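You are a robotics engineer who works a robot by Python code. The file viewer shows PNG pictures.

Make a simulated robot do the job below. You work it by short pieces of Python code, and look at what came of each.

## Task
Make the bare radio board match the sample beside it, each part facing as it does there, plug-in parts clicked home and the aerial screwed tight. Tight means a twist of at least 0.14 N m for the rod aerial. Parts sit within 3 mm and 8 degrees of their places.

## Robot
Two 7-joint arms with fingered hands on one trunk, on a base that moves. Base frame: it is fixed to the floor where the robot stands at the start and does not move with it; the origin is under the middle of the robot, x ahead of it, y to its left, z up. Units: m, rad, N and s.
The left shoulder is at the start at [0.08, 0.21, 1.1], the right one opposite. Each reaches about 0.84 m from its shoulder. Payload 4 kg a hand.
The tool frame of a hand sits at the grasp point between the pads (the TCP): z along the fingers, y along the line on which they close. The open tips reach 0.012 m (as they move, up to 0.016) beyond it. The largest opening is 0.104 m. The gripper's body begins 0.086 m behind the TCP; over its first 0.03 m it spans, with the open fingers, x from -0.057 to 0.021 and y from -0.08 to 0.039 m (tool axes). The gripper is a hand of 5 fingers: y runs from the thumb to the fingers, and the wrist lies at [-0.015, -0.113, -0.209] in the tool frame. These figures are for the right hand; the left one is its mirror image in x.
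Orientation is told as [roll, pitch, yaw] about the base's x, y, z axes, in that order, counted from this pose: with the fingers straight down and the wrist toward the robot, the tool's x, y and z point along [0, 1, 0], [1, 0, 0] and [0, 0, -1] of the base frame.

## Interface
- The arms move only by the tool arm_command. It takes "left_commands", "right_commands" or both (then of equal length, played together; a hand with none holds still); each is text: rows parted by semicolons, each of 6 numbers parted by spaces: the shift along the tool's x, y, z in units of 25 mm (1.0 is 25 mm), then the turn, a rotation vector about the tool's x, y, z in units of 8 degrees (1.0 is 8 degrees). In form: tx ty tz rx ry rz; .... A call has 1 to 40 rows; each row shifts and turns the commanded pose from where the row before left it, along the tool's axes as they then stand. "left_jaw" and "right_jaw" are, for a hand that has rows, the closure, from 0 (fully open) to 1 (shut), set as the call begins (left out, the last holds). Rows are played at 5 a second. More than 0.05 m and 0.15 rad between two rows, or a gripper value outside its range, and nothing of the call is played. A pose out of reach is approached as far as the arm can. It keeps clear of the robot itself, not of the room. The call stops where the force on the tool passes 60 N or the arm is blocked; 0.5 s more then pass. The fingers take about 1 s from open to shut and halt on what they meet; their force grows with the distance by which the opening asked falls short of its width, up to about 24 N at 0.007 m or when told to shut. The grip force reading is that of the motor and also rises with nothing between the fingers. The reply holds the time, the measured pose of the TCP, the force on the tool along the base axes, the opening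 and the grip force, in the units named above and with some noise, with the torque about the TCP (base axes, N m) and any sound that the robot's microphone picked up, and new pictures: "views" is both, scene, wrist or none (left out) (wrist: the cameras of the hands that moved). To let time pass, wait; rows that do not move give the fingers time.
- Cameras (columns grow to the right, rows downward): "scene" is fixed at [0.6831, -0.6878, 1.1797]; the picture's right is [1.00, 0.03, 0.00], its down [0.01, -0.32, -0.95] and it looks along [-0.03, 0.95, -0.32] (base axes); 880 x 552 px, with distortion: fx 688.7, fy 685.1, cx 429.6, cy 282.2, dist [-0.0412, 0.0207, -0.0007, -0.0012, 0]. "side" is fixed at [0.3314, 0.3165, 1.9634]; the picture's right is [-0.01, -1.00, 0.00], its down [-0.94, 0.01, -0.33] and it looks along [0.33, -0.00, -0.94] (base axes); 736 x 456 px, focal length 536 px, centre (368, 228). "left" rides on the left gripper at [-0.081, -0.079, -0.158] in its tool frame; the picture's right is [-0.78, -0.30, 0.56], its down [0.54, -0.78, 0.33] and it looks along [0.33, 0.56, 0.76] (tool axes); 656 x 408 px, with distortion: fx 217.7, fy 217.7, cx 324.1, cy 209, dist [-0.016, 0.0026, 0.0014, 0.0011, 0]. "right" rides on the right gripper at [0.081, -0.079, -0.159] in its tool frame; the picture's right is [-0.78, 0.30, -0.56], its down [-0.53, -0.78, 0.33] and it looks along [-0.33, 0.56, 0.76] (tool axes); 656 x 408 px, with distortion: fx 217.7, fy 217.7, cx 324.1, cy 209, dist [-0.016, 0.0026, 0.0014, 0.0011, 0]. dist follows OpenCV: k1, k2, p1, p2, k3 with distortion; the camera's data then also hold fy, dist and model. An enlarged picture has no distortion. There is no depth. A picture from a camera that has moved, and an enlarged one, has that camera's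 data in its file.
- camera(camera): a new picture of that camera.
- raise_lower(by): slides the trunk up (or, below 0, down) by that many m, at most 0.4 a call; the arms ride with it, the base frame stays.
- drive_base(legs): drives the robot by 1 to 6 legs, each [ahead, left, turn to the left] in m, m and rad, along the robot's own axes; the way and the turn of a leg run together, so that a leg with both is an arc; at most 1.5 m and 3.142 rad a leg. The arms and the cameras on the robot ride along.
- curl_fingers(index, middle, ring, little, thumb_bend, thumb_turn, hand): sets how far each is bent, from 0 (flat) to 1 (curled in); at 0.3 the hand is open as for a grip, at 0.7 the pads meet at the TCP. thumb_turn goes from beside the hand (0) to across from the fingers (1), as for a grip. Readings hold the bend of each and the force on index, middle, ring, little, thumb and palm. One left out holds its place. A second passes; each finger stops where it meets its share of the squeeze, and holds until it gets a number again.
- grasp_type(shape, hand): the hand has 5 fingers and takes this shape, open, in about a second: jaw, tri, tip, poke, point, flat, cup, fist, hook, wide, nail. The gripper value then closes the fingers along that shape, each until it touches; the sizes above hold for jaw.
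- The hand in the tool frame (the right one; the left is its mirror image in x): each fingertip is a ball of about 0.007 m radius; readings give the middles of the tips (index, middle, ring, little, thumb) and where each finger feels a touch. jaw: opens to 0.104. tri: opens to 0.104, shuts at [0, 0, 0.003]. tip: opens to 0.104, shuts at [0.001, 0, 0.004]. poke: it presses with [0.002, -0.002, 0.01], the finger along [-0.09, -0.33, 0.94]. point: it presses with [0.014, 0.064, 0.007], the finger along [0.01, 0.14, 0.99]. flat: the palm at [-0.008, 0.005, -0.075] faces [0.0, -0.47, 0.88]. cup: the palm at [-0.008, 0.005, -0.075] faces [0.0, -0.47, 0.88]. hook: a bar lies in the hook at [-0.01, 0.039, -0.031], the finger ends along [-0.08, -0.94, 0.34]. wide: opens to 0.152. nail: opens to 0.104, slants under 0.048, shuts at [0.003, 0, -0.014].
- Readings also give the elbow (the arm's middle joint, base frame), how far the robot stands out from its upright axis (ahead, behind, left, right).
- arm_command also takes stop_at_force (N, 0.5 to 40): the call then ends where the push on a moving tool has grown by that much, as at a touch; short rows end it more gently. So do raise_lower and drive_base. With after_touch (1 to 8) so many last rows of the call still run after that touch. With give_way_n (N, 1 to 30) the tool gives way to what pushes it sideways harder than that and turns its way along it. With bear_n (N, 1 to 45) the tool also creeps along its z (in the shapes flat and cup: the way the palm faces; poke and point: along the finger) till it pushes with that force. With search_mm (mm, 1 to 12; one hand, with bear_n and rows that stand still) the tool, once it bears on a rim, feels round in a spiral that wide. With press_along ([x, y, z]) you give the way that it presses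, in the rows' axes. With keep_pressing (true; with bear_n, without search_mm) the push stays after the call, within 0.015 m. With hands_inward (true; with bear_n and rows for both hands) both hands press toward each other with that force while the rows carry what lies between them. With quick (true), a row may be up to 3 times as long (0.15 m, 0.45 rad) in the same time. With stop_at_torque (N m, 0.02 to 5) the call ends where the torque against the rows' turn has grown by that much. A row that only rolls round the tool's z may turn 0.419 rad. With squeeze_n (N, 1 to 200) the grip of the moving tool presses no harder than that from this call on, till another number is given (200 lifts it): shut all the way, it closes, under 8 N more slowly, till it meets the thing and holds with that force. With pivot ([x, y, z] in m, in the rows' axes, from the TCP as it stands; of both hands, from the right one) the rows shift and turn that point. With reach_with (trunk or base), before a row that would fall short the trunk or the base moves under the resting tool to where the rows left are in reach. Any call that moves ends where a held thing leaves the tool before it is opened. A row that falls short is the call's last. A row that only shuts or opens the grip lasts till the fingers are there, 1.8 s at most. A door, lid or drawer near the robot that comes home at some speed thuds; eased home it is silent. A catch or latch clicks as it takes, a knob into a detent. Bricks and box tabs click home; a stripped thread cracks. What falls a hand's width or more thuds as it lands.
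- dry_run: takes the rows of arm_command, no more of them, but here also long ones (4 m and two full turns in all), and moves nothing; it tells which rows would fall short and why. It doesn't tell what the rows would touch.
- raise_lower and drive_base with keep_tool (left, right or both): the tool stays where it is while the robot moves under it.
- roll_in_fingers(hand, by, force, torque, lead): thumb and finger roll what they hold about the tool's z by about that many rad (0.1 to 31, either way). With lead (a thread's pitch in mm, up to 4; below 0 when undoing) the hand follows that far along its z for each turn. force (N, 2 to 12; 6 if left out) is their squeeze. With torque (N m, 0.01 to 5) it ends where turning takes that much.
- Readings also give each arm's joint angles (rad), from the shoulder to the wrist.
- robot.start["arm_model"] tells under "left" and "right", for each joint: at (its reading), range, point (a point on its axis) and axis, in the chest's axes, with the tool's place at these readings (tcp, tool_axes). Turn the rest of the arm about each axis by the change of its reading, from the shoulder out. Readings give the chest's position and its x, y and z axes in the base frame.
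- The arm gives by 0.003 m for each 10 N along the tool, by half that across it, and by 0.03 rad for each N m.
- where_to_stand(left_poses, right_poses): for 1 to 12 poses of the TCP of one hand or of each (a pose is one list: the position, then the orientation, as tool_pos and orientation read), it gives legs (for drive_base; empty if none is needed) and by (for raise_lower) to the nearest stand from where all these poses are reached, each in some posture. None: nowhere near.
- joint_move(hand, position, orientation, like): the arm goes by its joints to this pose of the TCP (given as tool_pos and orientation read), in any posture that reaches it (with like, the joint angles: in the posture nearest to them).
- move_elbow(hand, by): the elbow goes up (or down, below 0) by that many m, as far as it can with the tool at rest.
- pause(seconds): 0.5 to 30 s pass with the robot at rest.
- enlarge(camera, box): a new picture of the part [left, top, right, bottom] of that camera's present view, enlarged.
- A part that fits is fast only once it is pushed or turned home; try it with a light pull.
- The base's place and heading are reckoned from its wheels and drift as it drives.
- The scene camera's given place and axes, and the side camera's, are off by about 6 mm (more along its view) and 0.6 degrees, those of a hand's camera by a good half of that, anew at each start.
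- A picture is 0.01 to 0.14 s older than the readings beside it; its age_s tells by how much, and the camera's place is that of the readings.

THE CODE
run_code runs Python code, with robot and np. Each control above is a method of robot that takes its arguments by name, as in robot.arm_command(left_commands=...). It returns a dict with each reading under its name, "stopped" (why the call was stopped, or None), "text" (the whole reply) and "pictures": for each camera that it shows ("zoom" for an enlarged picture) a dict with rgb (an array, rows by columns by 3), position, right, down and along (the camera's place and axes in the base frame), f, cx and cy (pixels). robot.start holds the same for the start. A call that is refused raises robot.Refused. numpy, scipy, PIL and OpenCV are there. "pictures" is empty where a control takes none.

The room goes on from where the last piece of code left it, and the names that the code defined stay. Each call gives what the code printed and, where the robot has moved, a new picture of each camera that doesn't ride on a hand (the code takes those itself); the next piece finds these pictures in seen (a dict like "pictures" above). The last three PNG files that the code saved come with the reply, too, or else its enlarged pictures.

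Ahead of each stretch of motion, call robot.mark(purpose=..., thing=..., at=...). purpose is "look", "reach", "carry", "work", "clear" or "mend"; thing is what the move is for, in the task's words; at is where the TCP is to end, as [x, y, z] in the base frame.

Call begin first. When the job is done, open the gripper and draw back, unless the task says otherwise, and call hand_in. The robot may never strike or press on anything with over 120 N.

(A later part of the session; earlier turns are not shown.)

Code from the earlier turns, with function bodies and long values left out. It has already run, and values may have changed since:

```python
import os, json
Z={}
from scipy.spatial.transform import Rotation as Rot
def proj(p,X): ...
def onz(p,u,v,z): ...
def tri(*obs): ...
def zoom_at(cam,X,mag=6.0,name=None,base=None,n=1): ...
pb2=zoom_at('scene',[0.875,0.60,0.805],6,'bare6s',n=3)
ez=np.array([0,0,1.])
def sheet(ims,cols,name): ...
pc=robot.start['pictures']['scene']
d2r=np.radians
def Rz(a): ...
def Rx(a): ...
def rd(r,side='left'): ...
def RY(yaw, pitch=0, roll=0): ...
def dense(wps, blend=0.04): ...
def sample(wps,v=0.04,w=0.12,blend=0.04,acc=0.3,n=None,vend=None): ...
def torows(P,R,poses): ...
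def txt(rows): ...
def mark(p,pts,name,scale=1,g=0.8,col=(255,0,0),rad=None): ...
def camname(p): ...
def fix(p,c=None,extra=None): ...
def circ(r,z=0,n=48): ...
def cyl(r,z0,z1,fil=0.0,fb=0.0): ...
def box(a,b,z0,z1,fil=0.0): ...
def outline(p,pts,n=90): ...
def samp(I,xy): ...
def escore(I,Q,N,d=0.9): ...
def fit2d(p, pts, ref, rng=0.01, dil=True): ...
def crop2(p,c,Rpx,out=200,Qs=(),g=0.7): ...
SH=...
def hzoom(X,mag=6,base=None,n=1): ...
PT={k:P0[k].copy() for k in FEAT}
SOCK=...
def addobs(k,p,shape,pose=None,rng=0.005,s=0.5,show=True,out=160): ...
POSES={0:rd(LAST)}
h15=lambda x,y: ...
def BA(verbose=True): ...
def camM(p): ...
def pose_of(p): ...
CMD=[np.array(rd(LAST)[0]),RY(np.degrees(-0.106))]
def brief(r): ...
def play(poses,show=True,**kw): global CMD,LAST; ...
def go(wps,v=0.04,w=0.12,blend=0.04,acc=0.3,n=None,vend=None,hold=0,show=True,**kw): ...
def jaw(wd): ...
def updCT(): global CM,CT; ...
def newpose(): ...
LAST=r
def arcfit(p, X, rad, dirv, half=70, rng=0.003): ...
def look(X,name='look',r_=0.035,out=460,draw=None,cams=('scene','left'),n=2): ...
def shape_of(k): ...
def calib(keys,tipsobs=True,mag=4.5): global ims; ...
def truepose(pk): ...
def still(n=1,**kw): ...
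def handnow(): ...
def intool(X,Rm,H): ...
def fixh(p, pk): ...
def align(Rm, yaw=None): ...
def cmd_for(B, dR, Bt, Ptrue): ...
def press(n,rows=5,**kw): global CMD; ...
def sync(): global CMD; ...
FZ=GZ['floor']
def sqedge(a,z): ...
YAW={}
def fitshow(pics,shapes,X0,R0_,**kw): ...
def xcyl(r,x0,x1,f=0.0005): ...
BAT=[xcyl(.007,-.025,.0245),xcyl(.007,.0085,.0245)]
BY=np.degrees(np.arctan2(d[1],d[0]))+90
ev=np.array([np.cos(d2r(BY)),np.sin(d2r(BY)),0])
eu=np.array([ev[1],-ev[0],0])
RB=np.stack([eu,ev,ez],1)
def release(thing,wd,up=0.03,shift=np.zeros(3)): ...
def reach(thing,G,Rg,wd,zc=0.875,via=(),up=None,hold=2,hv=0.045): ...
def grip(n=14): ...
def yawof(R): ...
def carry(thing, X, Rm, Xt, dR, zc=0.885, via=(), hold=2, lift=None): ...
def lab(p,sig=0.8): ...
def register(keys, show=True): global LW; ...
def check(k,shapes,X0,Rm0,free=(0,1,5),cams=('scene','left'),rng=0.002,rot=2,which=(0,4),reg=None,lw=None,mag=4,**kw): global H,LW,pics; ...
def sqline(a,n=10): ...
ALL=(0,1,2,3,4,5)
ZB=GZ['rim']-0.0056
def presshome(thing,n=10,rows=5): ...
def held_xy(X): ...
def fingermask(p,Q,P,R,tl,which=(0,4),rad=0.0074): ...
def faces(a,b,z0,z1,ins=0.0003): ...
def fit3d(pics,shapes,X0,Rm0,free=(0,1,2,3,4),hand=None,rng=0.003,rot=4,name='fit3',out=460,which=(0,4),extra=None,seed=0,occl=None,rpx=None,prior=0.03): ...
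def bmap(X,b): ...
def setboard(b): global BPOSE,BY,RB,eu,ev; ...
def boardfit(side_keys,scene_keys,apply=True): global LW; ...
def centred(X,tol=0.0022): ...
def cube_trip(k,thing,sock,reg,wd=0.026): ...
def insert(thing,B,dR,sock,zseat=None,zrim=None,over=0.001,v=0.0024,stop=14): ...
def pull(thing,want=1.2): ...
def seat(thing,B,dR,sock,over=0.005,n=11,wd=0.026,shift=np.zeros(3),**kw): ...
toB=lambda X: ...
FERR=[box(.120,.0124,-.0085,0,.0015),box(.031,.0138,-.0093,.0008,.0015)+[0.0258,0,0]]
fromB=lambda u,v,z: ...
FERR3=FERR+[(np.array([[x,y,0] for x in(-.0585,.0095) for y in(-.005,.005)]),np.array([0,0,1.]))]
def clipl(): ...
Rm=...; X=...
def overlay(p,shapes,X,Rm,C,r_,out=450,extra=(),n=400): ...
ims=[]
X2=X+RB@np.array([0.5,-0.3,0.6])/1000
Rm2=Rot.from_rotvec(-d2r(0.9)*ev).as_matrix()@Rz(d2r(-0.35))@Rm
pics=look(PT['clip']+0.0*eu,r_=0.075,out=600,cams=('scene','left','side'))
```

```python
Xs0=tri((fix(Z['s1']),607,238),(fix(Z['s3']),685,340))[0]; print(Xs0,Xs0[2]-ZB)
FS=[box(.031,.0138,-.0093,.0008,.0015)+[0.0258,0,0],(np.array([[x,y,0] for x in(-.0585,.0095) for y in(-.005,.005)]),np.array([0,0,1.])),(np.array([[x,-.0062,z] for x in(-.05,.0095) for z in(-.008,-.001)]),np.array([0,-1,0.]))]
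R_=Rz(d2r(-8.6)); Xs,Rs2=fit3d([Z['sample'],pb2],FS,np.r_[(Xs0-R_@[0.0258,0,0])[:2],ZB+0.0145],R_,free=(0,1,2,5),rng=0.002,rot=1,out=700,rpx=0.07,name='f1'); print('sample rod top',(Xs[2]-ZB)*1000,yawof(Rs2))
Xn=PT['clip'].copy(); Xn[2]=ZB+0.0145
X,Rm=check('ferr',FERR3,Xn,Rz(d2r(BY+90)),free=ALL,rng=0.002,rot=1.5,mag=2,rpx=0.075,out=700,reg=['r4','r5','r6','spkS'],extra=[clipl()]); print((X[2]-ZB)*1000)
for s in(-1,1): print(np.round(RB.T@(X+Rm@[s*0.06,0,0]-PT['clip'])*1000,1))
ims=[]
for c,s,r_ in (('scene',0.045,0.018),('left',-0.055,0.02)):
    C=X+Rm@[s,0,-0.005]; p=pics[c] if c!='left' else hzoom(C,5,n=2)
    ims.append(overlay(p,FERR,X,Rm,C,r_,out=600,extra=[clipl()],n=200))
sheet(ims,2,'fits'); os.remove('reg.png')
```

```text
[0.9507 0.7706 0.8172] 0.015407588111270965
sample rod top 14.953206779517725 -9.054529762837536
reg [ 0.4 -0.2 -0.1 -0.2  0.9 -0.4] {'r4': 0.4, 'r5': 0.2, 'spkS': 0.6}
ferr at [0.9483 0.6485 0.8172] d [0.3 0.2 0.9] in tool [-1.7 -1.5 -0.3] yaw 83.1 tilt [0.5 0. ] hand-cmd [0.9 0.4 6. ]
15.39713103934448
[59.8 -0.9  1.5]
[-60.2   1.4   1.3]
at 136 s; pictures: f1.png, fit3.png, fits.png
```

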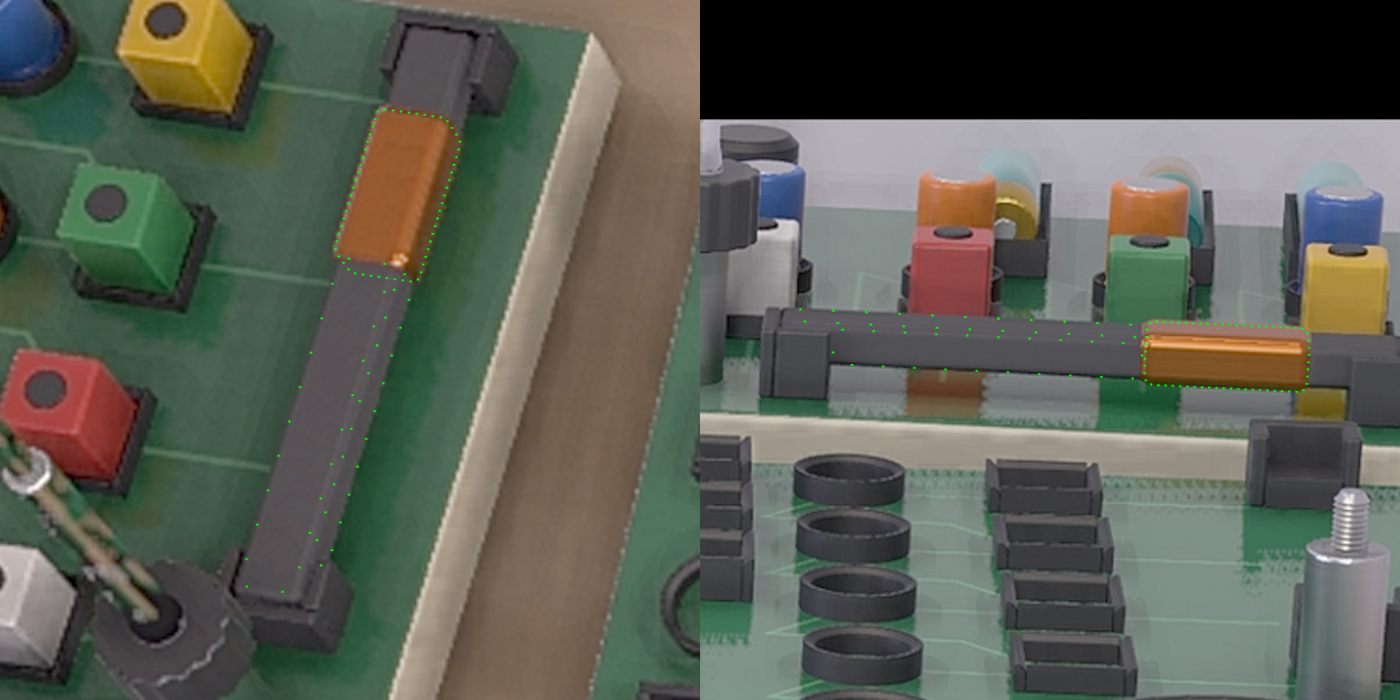

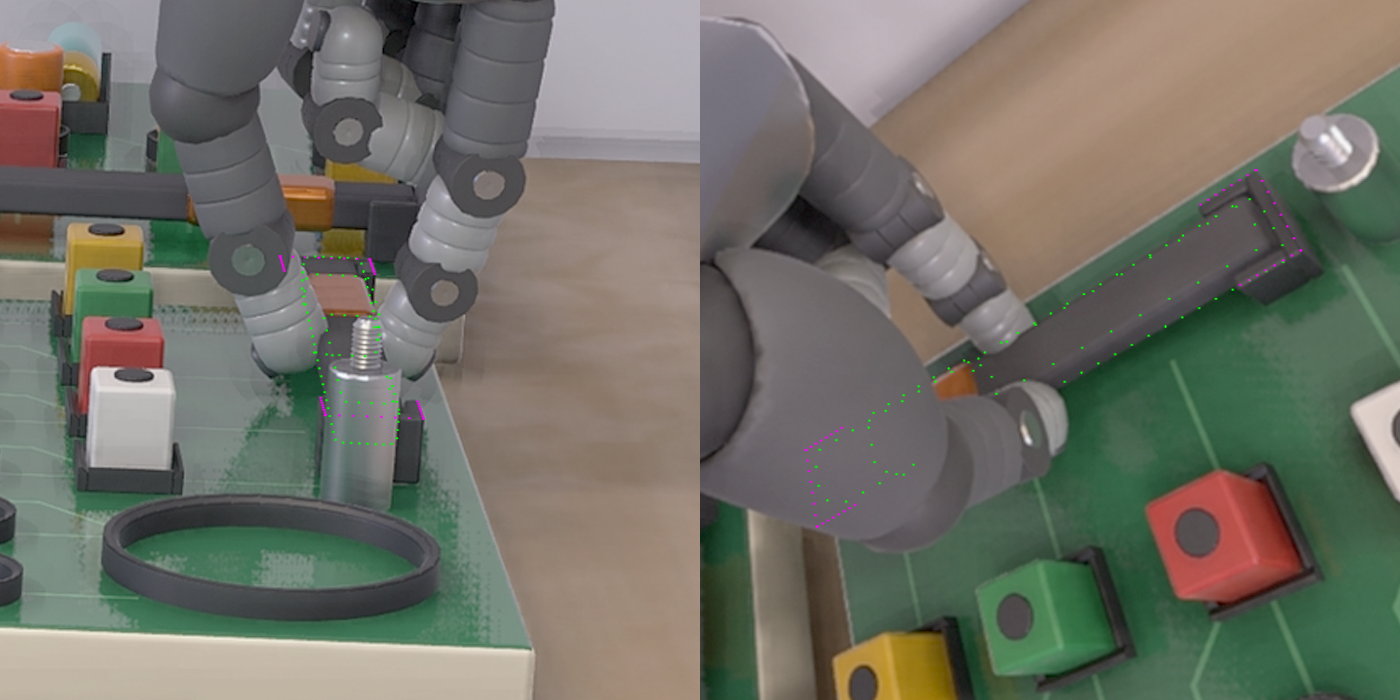

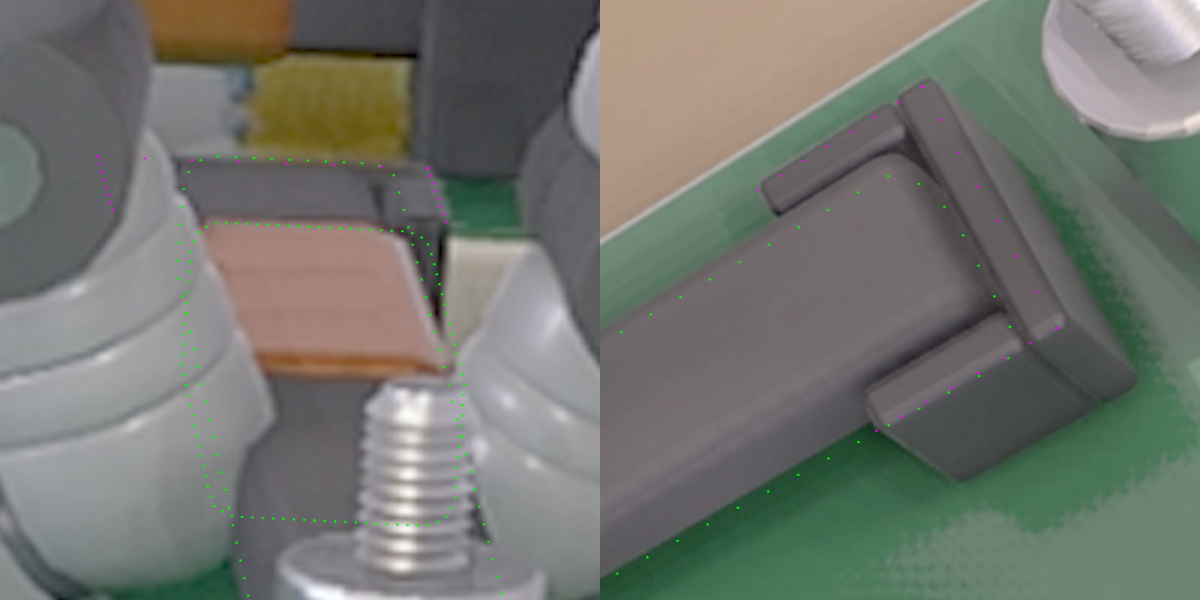

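```python
robot.mark(purpose='work',thing='ferrite rod',at=list(rd(LAST)[0]))
r=press(19,5,squeeze_n=18); print(sync()[0])
ims=[]
for c,s,r_ in (('scene',0.045,0.018),('left',-0.055,0.02)):
    C=X+Rm@[s,0,-0.005]; p=zoom_at('scene',C,6,n=2,base=fix(pc)) if c!='left' else hzoom(C,5,n=2)
    ims.append(overlay(p,FERR,X,Rm,C,r_,out=600,extra=[clipl()],n=200))
sheet(ims,2,'fits')
```

```text
t 136.7 stop None P [0.949  0.6491 0.8151] rpy [ 2.69 -2.35 -4.13] dP [-0.1 -0.6  4.1] F [-0.7, 0.1, 16.1] M [0.0, 0.09, -0.02] w 0.0054 g 18.3 ff [20.2, 0.0, 0.0, 0.0, 25.2, 0.0] idx [-0.0012  0.0088  0.0039] th [ 0.0003 -0.0128  0.0031] elb [0.5374, 0.5979, 1.042] q [1.225, 1.372, -1.51, 0.824, 1.644, -0.833, -0.489] {'left_mean force': [-1.39, 0.78, 13.56], 'left_touch': [[-0.0005, 0.0052, 0.0045], None, None, None, [-0.0009, -0.0086, 0.0049]], "left joints allow a turn about the tool's z of": [0.524, -2.094]}
[-0.01  0.16 -8.72]
at 137 s; pictures: scene, side, fits.png
```

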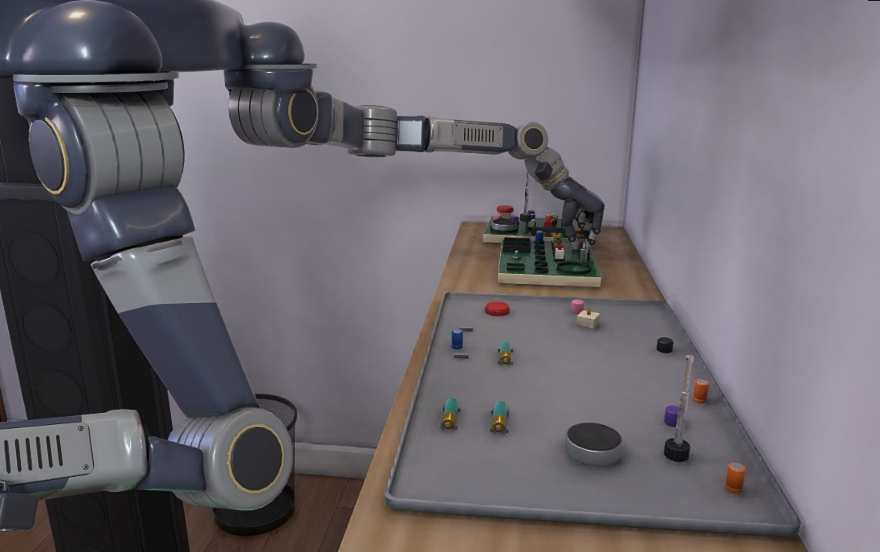

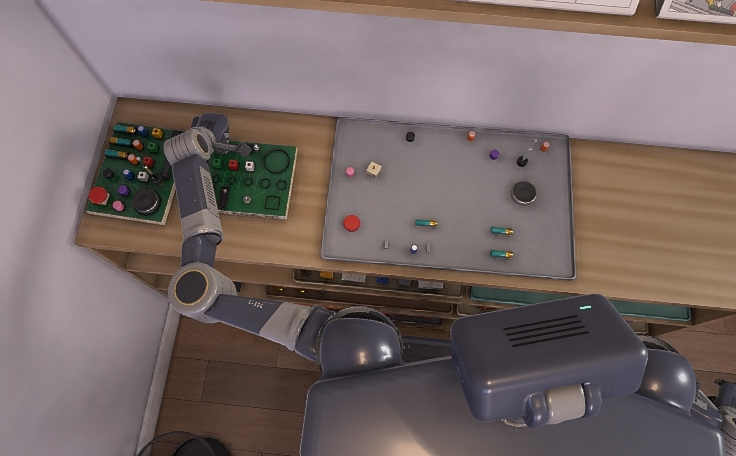

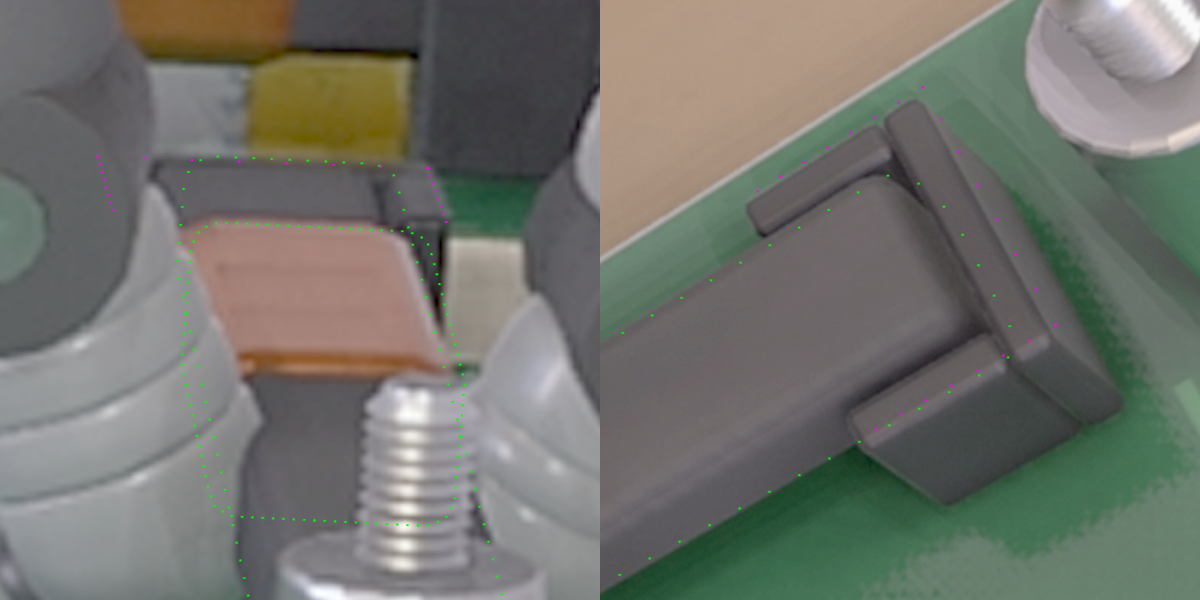

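```python
C=X+Rm@[0.03,0,-0.003]; a=zoom_at('scene',C,6,n=3,base=fix(pc))
robot.mark(purpose='clear',thing='ferrite rod',at=list(rd(LAST)[0]+[0,0,0.001]))
r=go([(CMD[0]+[0,0,0.0125],CMD[1])],v=0.0045,acc=1)
r=release('ferrite rod',0.027)
b=zoom_at('scene',C,6,n=3,base=fix(pc))
sheet([overlay(p,FERR,X,Rm,C,0.018,out=600,extra=[clipl()],n=100) for p in (a,b)],2,'fits')
```

```text
t 137.6 stop None P [0.9504 0.6495 0.8157] rpy [ 2.64 -1.83 -4.3 ] dP [ 1.3 -0.4  1. ] F [0.7, 1.3, 1.8] M [-0.04, 0.0, 0.0] w 0.005 g 17.9 ff [18.6, 0.0, 0.0, 0.1, 18.4, 0.1] idx [-0.0012  0.0088  0.0039] th [ 0.0003 -0.0128  0.0031] elb [0.5342, 0.5999, 1.043] q [1.225, 1.379, -1.504, 0.834, 1.637, -0.848, -0.478] {'left_touch': [[-0.0017, 0.0045, 0.0037], None, None, None, [0.0005, -0.0077, 0.0024]], "left joints allow a turn about the tool's z of": [0.524, -2.094]}
t 139.1 stop None P [0.95   0.6497 0.8158] rpy [ 2.52 -1.89 -4.35] dP [ 0.9 -0.2  1.1] F [0.4, 0.0, 0.5] M [-0.01, 0.01, 0.01] w 0.0274 g 0.1 ff [0.1, 0.0, 0.1, 0.1, 0.0, 0.1] idx [-0.0007  0.0208  0.0044] th [-0.0004 -0.0221  0.0028] elb [0.5342, 0.5999, 1.043] q [1.227, 1.379, -1.504, 0.833, 1.637, -0.85, -0.478] {'left_mean force': [0.19, 0.41, 0.39], "left joints allow a turn about the tool's z of": [0.524, -2.094]}
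at 139 s; pictures: scene, side, fits.png
```

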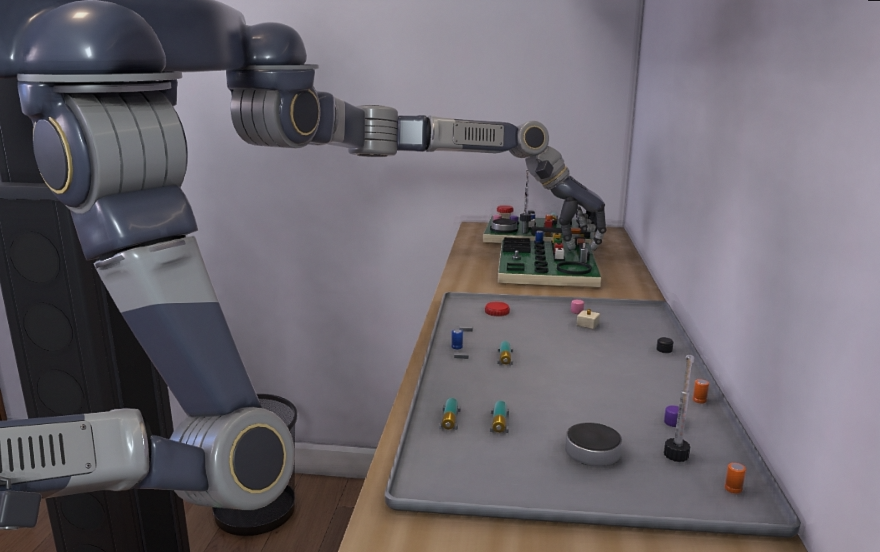

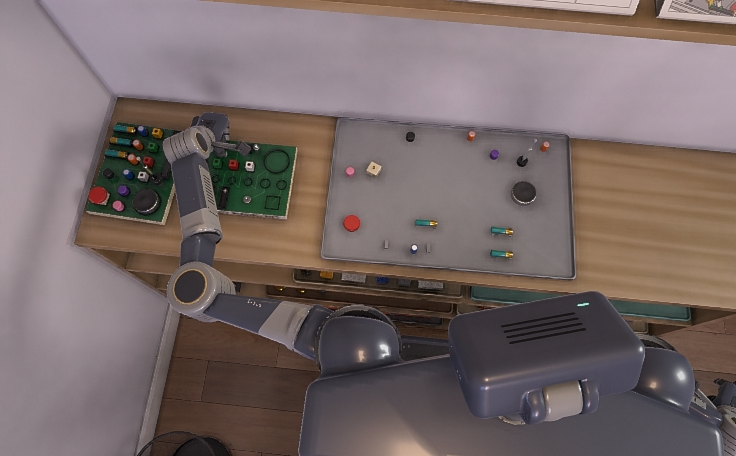

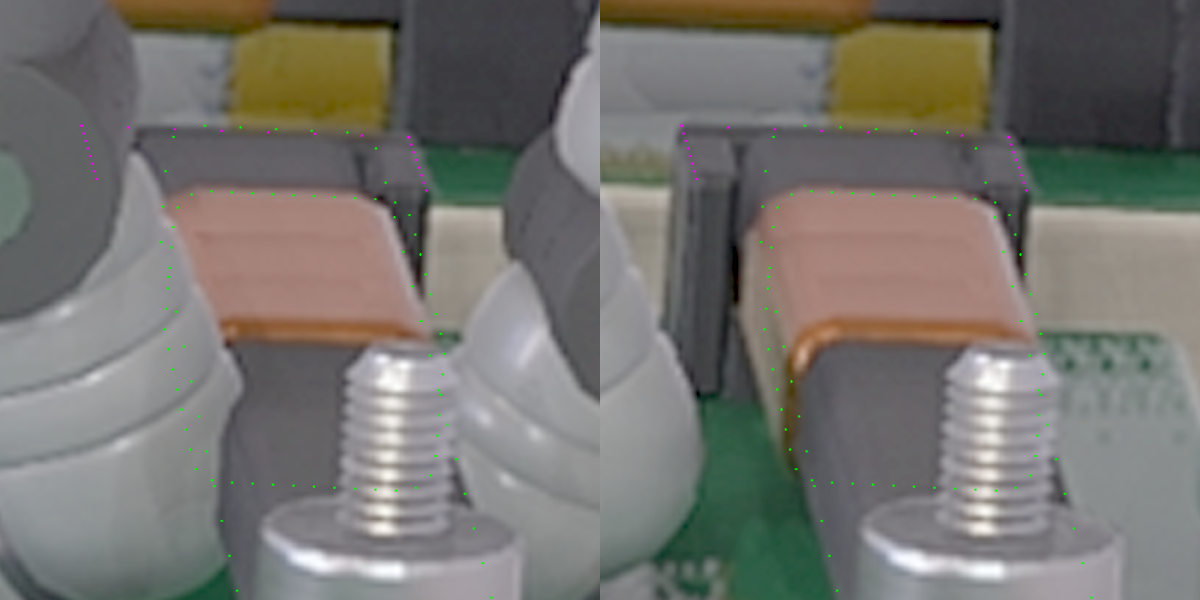

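```python
k='batB'; G=np.r_[PT[k][:2],FZ+0.0128]
r=reach('cell for the left holder',G,RY(YAW[k]+90),0.026)
X,Rm=check(k,BAT,PT[k],Rz(d2r(YAW[k])),free=(0,1,5),rng=0.001,rot=1,mag=3,rpx=0.04)
```

```text
t 144.8 stop None P [ 0.7377 -0.0032  0.7973] rpy [ 0.17 -0.11 -6.42] dP [-0.5 -0.3  0.1] F [0.0, -0.6, 0.9] M [-0.05, -0.07, -0.03] w 0.0258 g 0.0 ff [0.7, 0.0, 0.0, 0.0, 0.0, 0.0] idx [-0.0001  0.0198  0.0045] th [-0.0004 -0.0204  0.0029] elb [0.7191, 0.3049, 1.0456] q [-0.023, 1.379, -1.742, 1.672, 0.721, -1.546, 1.778] {'left_mean force': [-0.13, 0.12, 0.08], 'left_touch': [[-0.0034, 0.0216, 0.0127], None, None, None, None], "left joints allow a turn about the tool's z of": [1.222, -1.745]}
batB at [ 0.7382 -0.0029  0.7918] d [-0.  0.  0.] in tool [-1.2  0.9  5.7] yaw -96.5 tilt [0. 0.] hand-cmd [-0.8  1.3  0.3]
at 145 s; pictures: scene, side, fit3.png
```

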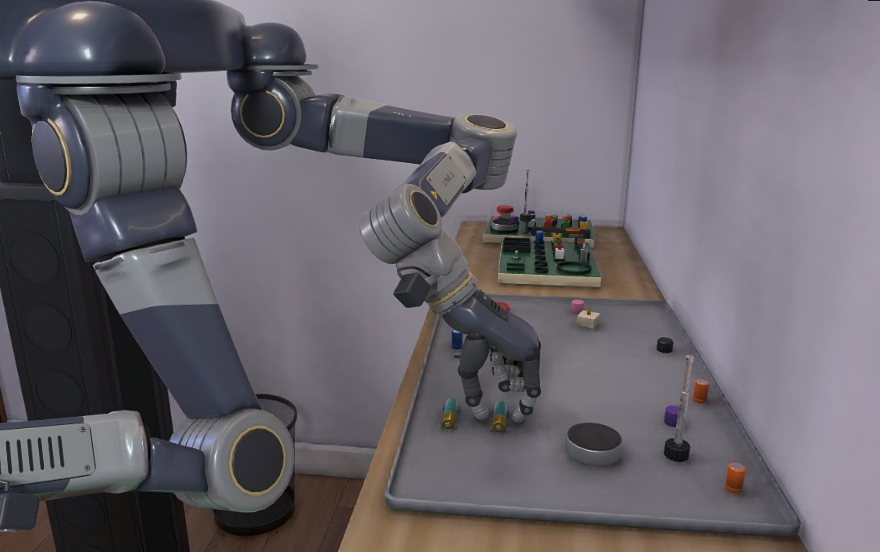

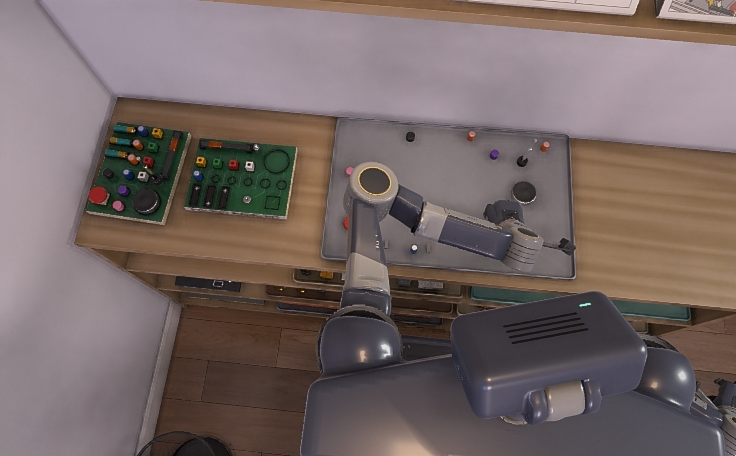

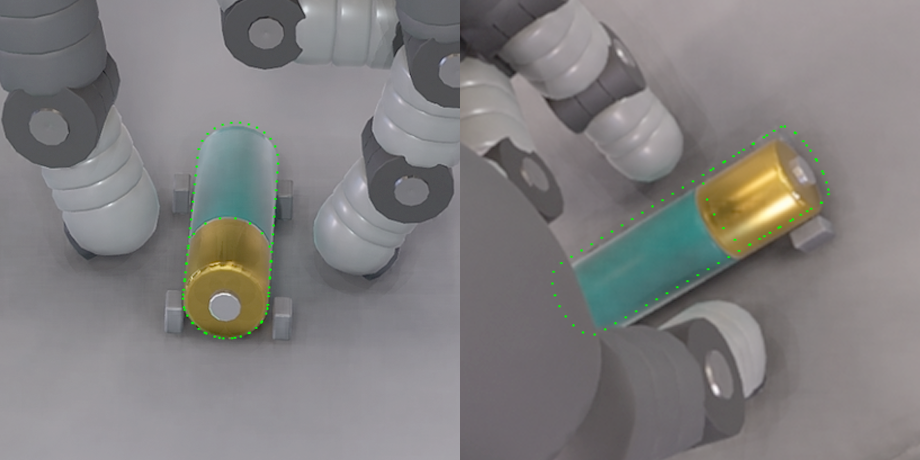

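```python
SH['hold']=box(.0186,.0545,-.008,0); SOCK.update(h1='hold',h2='hold',h3='hold'); BKEYS=list(SOCK)
def rect(a,b,n=12):
    t=np.linspace(-.5,.5,n); o=np.full(n,.5); z=np.zeros(n); return np.vstack([np.c_[t,o,z],np.c_[t,-o,z],np.c_[o,t,z],np.c_[-o,t,z]])*[a,b,0]
BAT=[xcyl(.007,-.0248,.0245),xcyl(.007,.0085,.0245)]
def batreport(X,Rm,hk):
    for s in(1,-1): print('end',s,np.round(RB.T@(X+Rm@[s*0.025,0,0]-PT[hk])*1000-[0,0,7],1))
def axisframe(Rm):
    a=Rm[:,0]; y=np.cross(ez,a); y/=np.linalg.norm(y); return np.stack([a,y,np.cross(a,y)],1)
r=grip(10)
if not 0.004<r['left_width']<0.015: raise RuntimeError('grip')
Xb=PT[k].copy(); Xb[:2]=held_xy(Xb)[:2]
X,Rm=carry('cell for the left holder',Xb,Rz(d2r(YAW[k])),PT['h1']+[0,0,0.012],Rz(d2r(BY-YAW[k])),zc=0.875)
boardfit(BKEYS,BKEYS)
X,Rm=check(k,BAT,X,Rm,free=(0,1,2,4,5),rng=0.003,rot=3,mag=3,rpx=0.042,out=600,reg=['r3','h3','r4','pot'],extra=[rect(.0186,.0545)@RB.T+PT['h1']]); batreport(X,Rm,'h1')
```

```text
t 146.3 stop None P [ 0.738  -0.003   0.7974] rpy [ 0.11 -0.06 -6.3 ] dP [-0.2 -0.1  0.2] F [2.2, -2.1, 0.6] M [0.0, -0.04, 0.04] w 0.0081 g 9.8 ff [10.9, 0.0, 0.0, 0.0, 8.7, 0.0] idx [-0.0011  0.0093  0.0038] th [-0.0011 -0.0123  0.0026] elb [0.7216, 0.3083, 1.0462] q [-0.023, 1.379, -1.742, 1.672, 0.721, -1.546, 1.778] {'left_mean force': [0.75, 0.18, 1.29], 'left_touch': [[-0.0008, 0.0054, 0.0046], None, None, None, [-0.0009, -0.0078, 0.0047]], "left joints allow a turn about the tool's z of": [1.222, -1.745]}
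t 152.0 stop None P [0.8229 0.7127 0.8282] rpy [ 0.06 -0.11 84.  ] dP [ 0.1 -0.2  1. ] F [-0.4, 1.0, 0.1] M [-0.01, 0.01, 0.02] w 0.0067 g 10.7 ff [8.5, 0.0, 0.1, 0.0, 8.4, 0.0] idx [-0.0024  0.0097  0.0047] th [-0.0029 -0.0126  0.0036] elb [0.4965, 0.6173, 1.0796] q [1.374, 1.487, -1.686, 1.246, 0.873, -1.389, 1.56] {'left_mean force': [0.08, -0.03, 0.18], 'left_touch': [[-0.0029, 0.0056, 0.0048], None, None, None, [-0.0027, -0.0081, 0.0043]], "left joints allow a turn about the tool's z of": [2.269, -1.222]}
board [-0.4  -0.16] mm 0.16 deg [('si', 'r4', 0.94, 0.1), ('si', 'r5', 0.93, 0.2), ('si', 'r6', 0.94, 0.2), ('si', 'spkS', 0.98, 0.1), ('si', 'tun', 0.94, 0.2), ('si', 'pot', 0.89, 0.3), ('sc', 'r2', 0.95, 0.0), ('sc', 'r3', 0.97, 0.1), ('sc', 'r4', 0.98, 0.1), ('sc', 'r5', 0.98, 0.1), ('sc', 'r6', 0.98, 0.1), ('sc', 'spkS', 0.99, 0.1), ('sc', 'tun', 0.95, 0.2), ('sc', 'pot', 0.8, 0.4), ('sc', 'h2', 0.89, 0.1), ('sc', 'h3', 0.94, 0.2)]
reg [-0.  -0.  -0.2  0.2 -0.1  0. ] {'r3': 0.3, 'h3': 0.3}
batB at [0.8242 0.7113 0.8213] d [ 0.4 -0.1 -0.5] in tool [-2.2 -1.2  6.5] yaw -3.2 tilt [-1.9 -0. ] hand-cmd [-0.7 -0.2  0.6]
end 1 [-1.1 25.4  5.3]
end -1 [  1.2 -24.5   3.7]
at 152 s; pictures: scene, side, reg.png, fit3.png
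```

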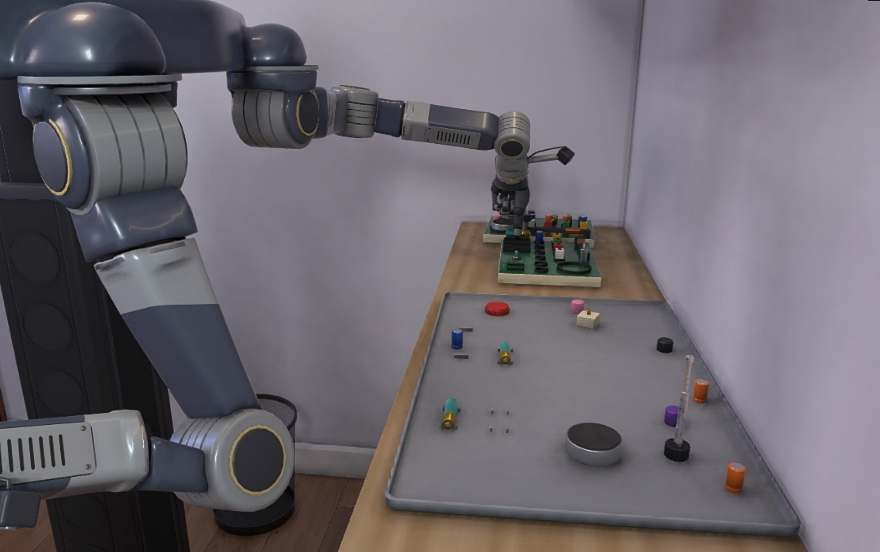

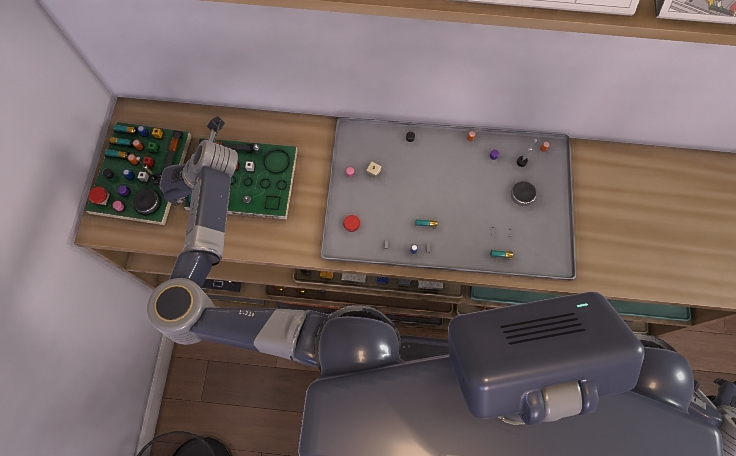

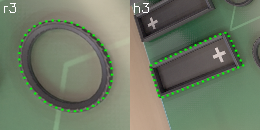

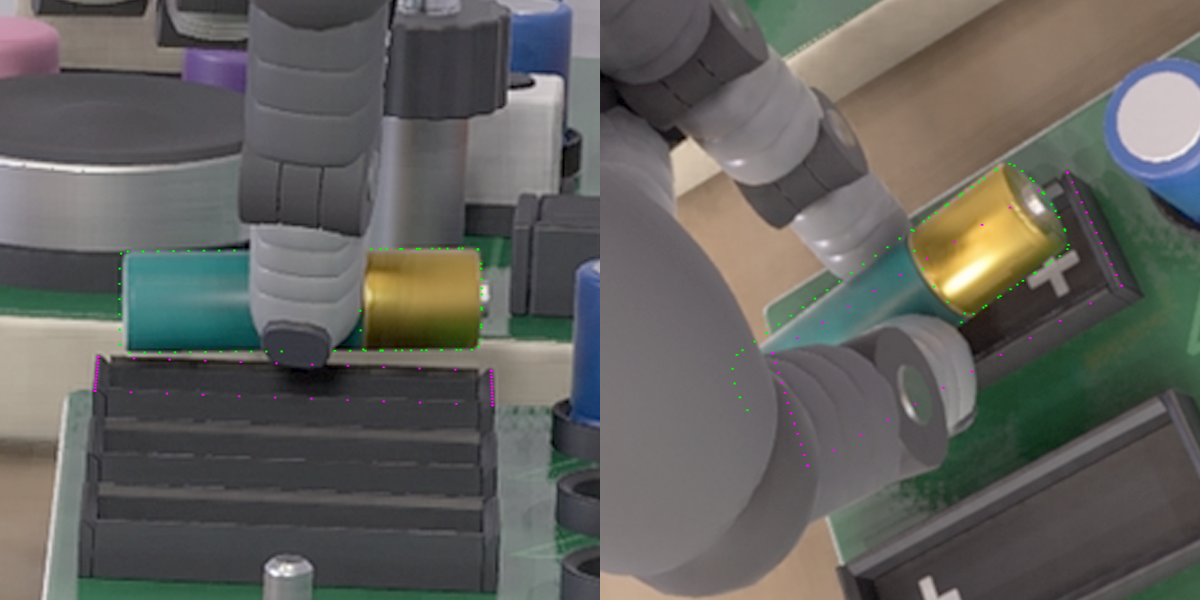

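```python
def cell_in(thing,X,Rm,hk,yaw,wd,depth=0.0042):
    A=axisframe(Rm); sock=PT[hk]-0.0003*np.array([np.cos(d2r(yaw)),np.sin(d2r(yaw)),0])
    return insert(thing,X-[0,0,0.007],align(A,yaw),sock,zseat=PT[hk][2]-depth,over=0.0,v=0.002,stop=6)
r=cell_in('cell for the left holder',X,Rm,'h1',BY,0.02)
X,Rm=check(k,BAT,PT['h1']+[0,0,0.004],Rz(d2r(BY)),free=(0,1,2,4,5),rng=0.002,rot=2,mag=3,rpx=0.042,out=600,reg=['r3','h3','r4','pot'],extra=[rect(.0186,.0545)@RB.T+PT['h1']]); batreport(X,Rm,'h1'); os.remove('reg.png')
```

```text
t 153.6 stop None P [0.822  0.7141 0.8199] rpy [ 1.95  0.17 81.93] dP [-0.6  1.   1.3] F [-1.3, -0.1, 1.2] M [0.0, 0.02, -0.02] w 0.007 g 10.0 ff [9.3, 0.1, 0.0, 0.0, 9.1, 0.0] idx [-0.0024  0.0097  0.0047] th [-0.0016 -0.0124  0.0031] elb [0.5004, 0.6174, 1.0799] q [1.36, 1.491, -1.714, 1.222, 0.888, -1.368, 1.517] {'left_mean force': [-1.16, 0.18, 0.78], 'left_touch': [[-0.0028, 0.0057, 0.0055], None, None, None, [-0.0017, -0.0077, 0.0034]], "left joints allow a turn about the tool's z of": [2.269, -1.222]}
reg [-0.2  0.1 -0.2 -0.5 -0.   0.5] {'r3': 0.4, 'h3': 0.7}
batB at [0.8231 0.7118 0.8148] d [-0.6  0.5  1.1] in tool [-1.7 -1.6  4.5] yaw -5.3 tilt [-1. -0.] hand-cmd [-0.8  0.6  0.8]
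end 1 [-0.6 24.3 -1.5]
end -1 [ -0.2 -25.7  -2.4]
at 154 s; pictures: scene, side, fit3.png
```

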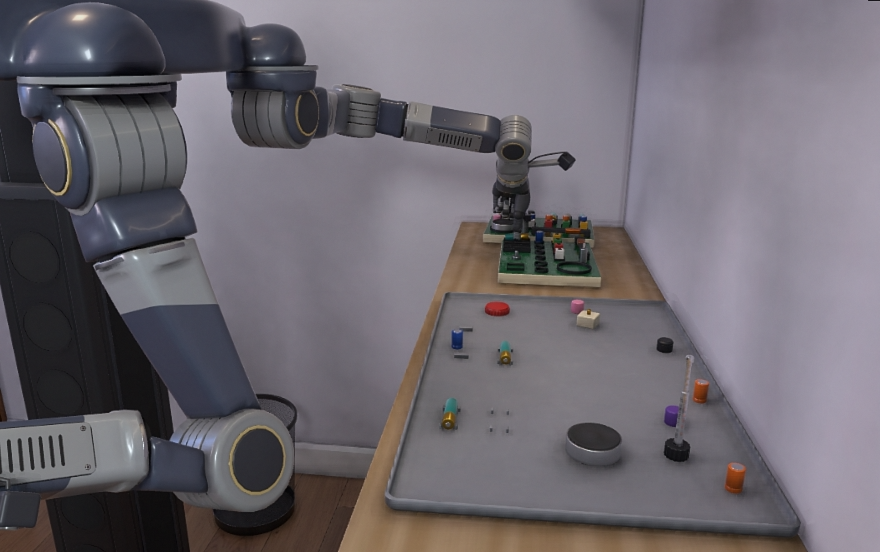

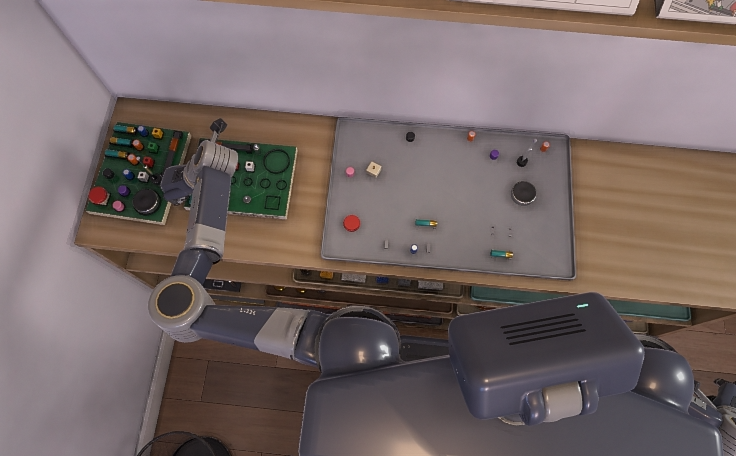

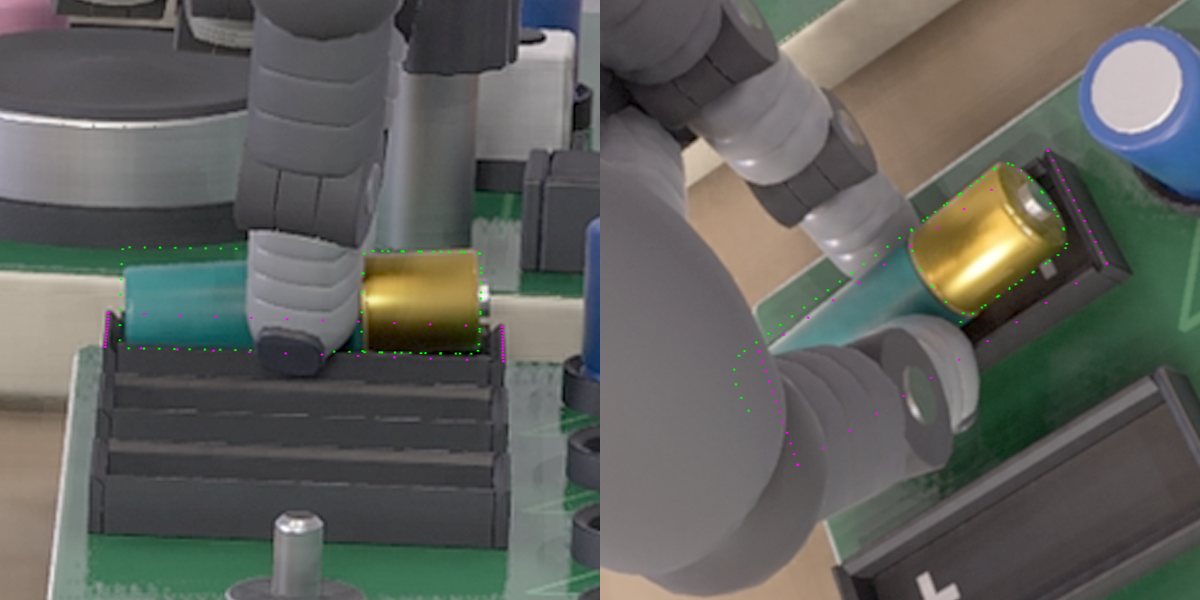

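```python
r=release('cell for the left holder',0.019)
BATT=[xcyl(.007,-.0248,.0245),xcyl(.007,.0085,.0245)]
def above_rim(hk,zr=0.0085):
    # leave out outline points that the holder's walls hide
    def f(p,Q):
        Hh=outline(p,box(.0186,.0545,-.008,-.0075)@RB.T+PT[hk],60)[0]
        if camname(p)=='scene':
            e=proj(p,np.array([[.0093,-.03,0],[.0093,.03,0]])@RB.T+PT[hk]); return Q[:,1]<np.interp(Q[:,0],e[:,0],e[:,1])-4
        return np.ones(len(Q),bool)
    return f
X,Rm=check(k,BAT,PT['h1']+[0,0,0.002],Rz(d2r(BY)),free=(1,0,2,4),rng=0.002,rot=3,mag=3,rpx=0.042,out=600,reg=['r3','h3','r4','pot'],extra=[rect(.0186,.0545)@RB.T+PT['h1']],occl=above_rim('h1')); batreport(X,Rm,'h1'); os.remove('reg.png')
```

```text
t 155.1 stop None P [0.8235 0.7138 0.8196] rpy [ 1.95  0.17 81.82] dP [0.9 0.7 1. ] F [0.0, -0.6, 0.4] M [0.0, -0.03, -0.01] w 0.0203 g 0.0 ff [0.1, 0.0, 0.1, 0.1, 0.0, 0.1] idx [0.0006 0.0172 0.0046] th [ 0.0001 -0.018   0.0027] elb [0.5033, 0.6157, 1.079] q [1.358, 1.489, -1.714, 1.22, 0.888, -1.368, 1.518] {'left_mean force': [-0.67, 0.11, 0.38], "left joints allow a turn about the tool's z of": [2.269, -1.222]}
reg [-0.1  0.1 -0.4 -0.8 -1.3  0.2] {'r3': 0.1, 'h3': 0.2}
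batB at [0.823  0.7121 0.8106] d [-0.7  0.8 -1.1] in tool [-0.8 -1.1  8.5] yaw -5.8 tilt [-0.  0.] hand-cmd [0.  0.3 0.6]
end 1 [-0.7 24.2 -6.1]
end -1 [ -0.7 -25.8  -6.1]
at 155 s; pictures: scene, side, fit3.png
```

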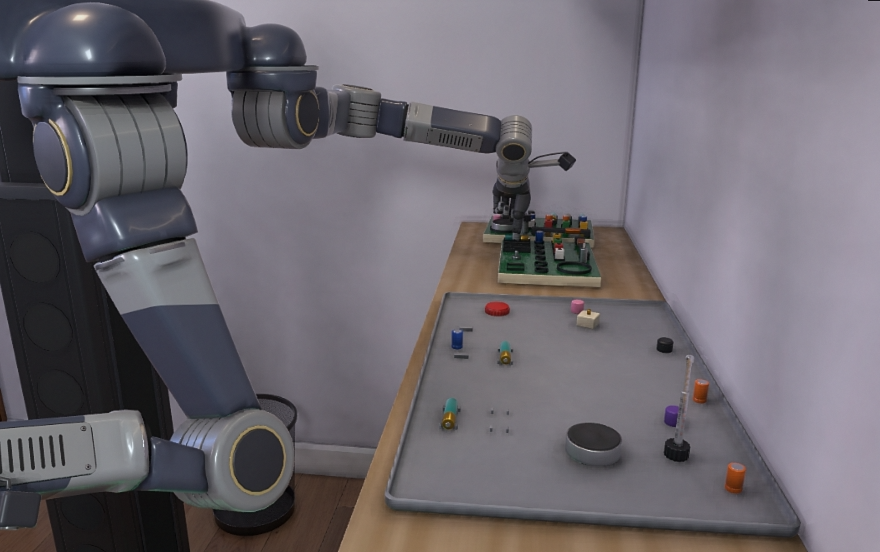

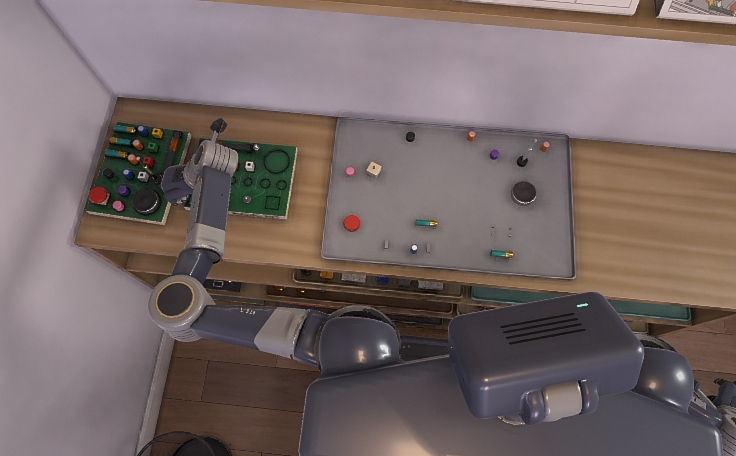

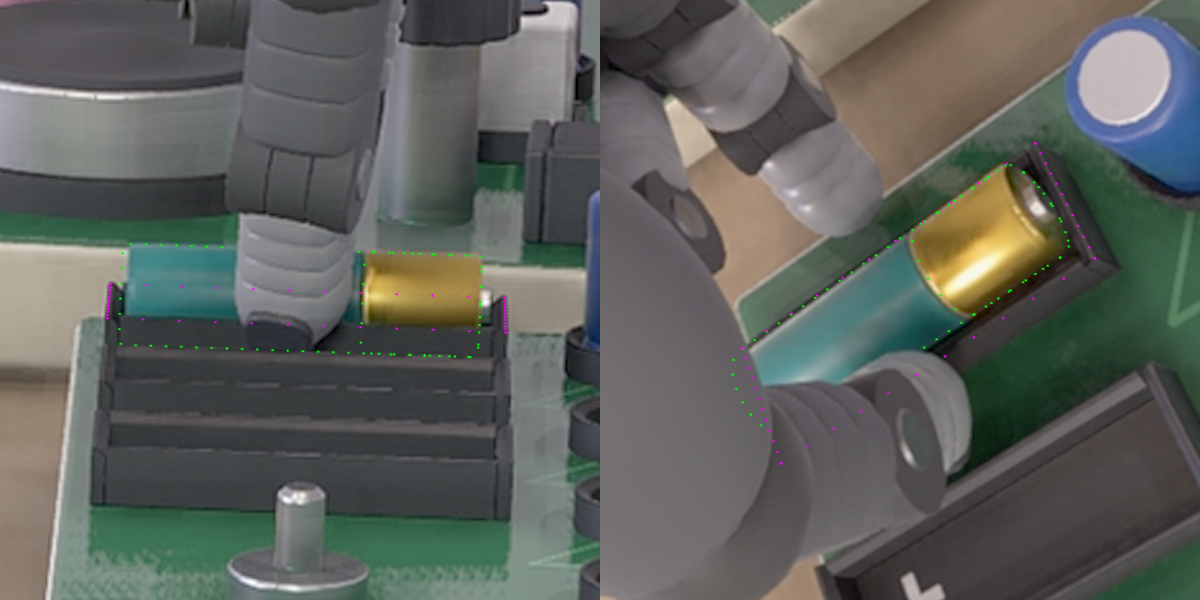

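```python
pS1=zoom_at('scene',[0.93,0.88,0.815],6,n=3,base=fix(pc)); s1f=fix(Z['s1']); ims=[]
# sample's pose from its cubes and capacitors
SP={}
for n_,(u,v),ht,sh in (('yellow',(458,131),.022,'dot'),('green',(419,247),.022,'dot'),('red',(380,367),.022,'dot')):
    X0=onz(s1f,u,v,ZB+ht); Xq,_=fit3d([Z['s1'],pb2],[SH['dot']],X0,np.eye(3),free=(0,1,2),rng=0.001,name=None); SP[n_]=Xq; print(n_,Xq,(Xq[2]-ZB)*1000)
svu=SP['red']-SP['yellow']; svu[2]=0; svu/=np.linalg.norm(svu); svv=np.cross(ez,svu); SO=SP['yellow']-0.036*svv; SO[2]=ZB; RS=np.stack([svu,svv,ez],1); SY=np.degrees(np.arctan2(svv[1],svv[0])); print(SY)
for u,sg in ((0,1),(34,-1),(68,1)):
    for z in (8.9,):
        X0=SO+RS@np.array([u,-46-0.5*sg,z])/1000; R_=Rz(d2r(SY+(0 if sg>0 else 180)))
        ims.append(overlay(pS1,BAT,X0,R_,X0+[0,0,0.003],0.02,out=450,n=160)); ims.append(overlay(Z['s1'],BAT,X0,R_,X0,0.035,out=450,n=160))
sheet(ims[0::2]+ims[1::2],3,'fits')
```

```text
yellow [0.9822 0.8162 0.824 ] 22.23646707970395
green [0.9438 0.8224 0.824 ] 22.210891647532204
red [0.9053 0.8286 0.824 ] 22.244342800975204
-99.11656536302127
at 155 s; pictures: fits.png
```

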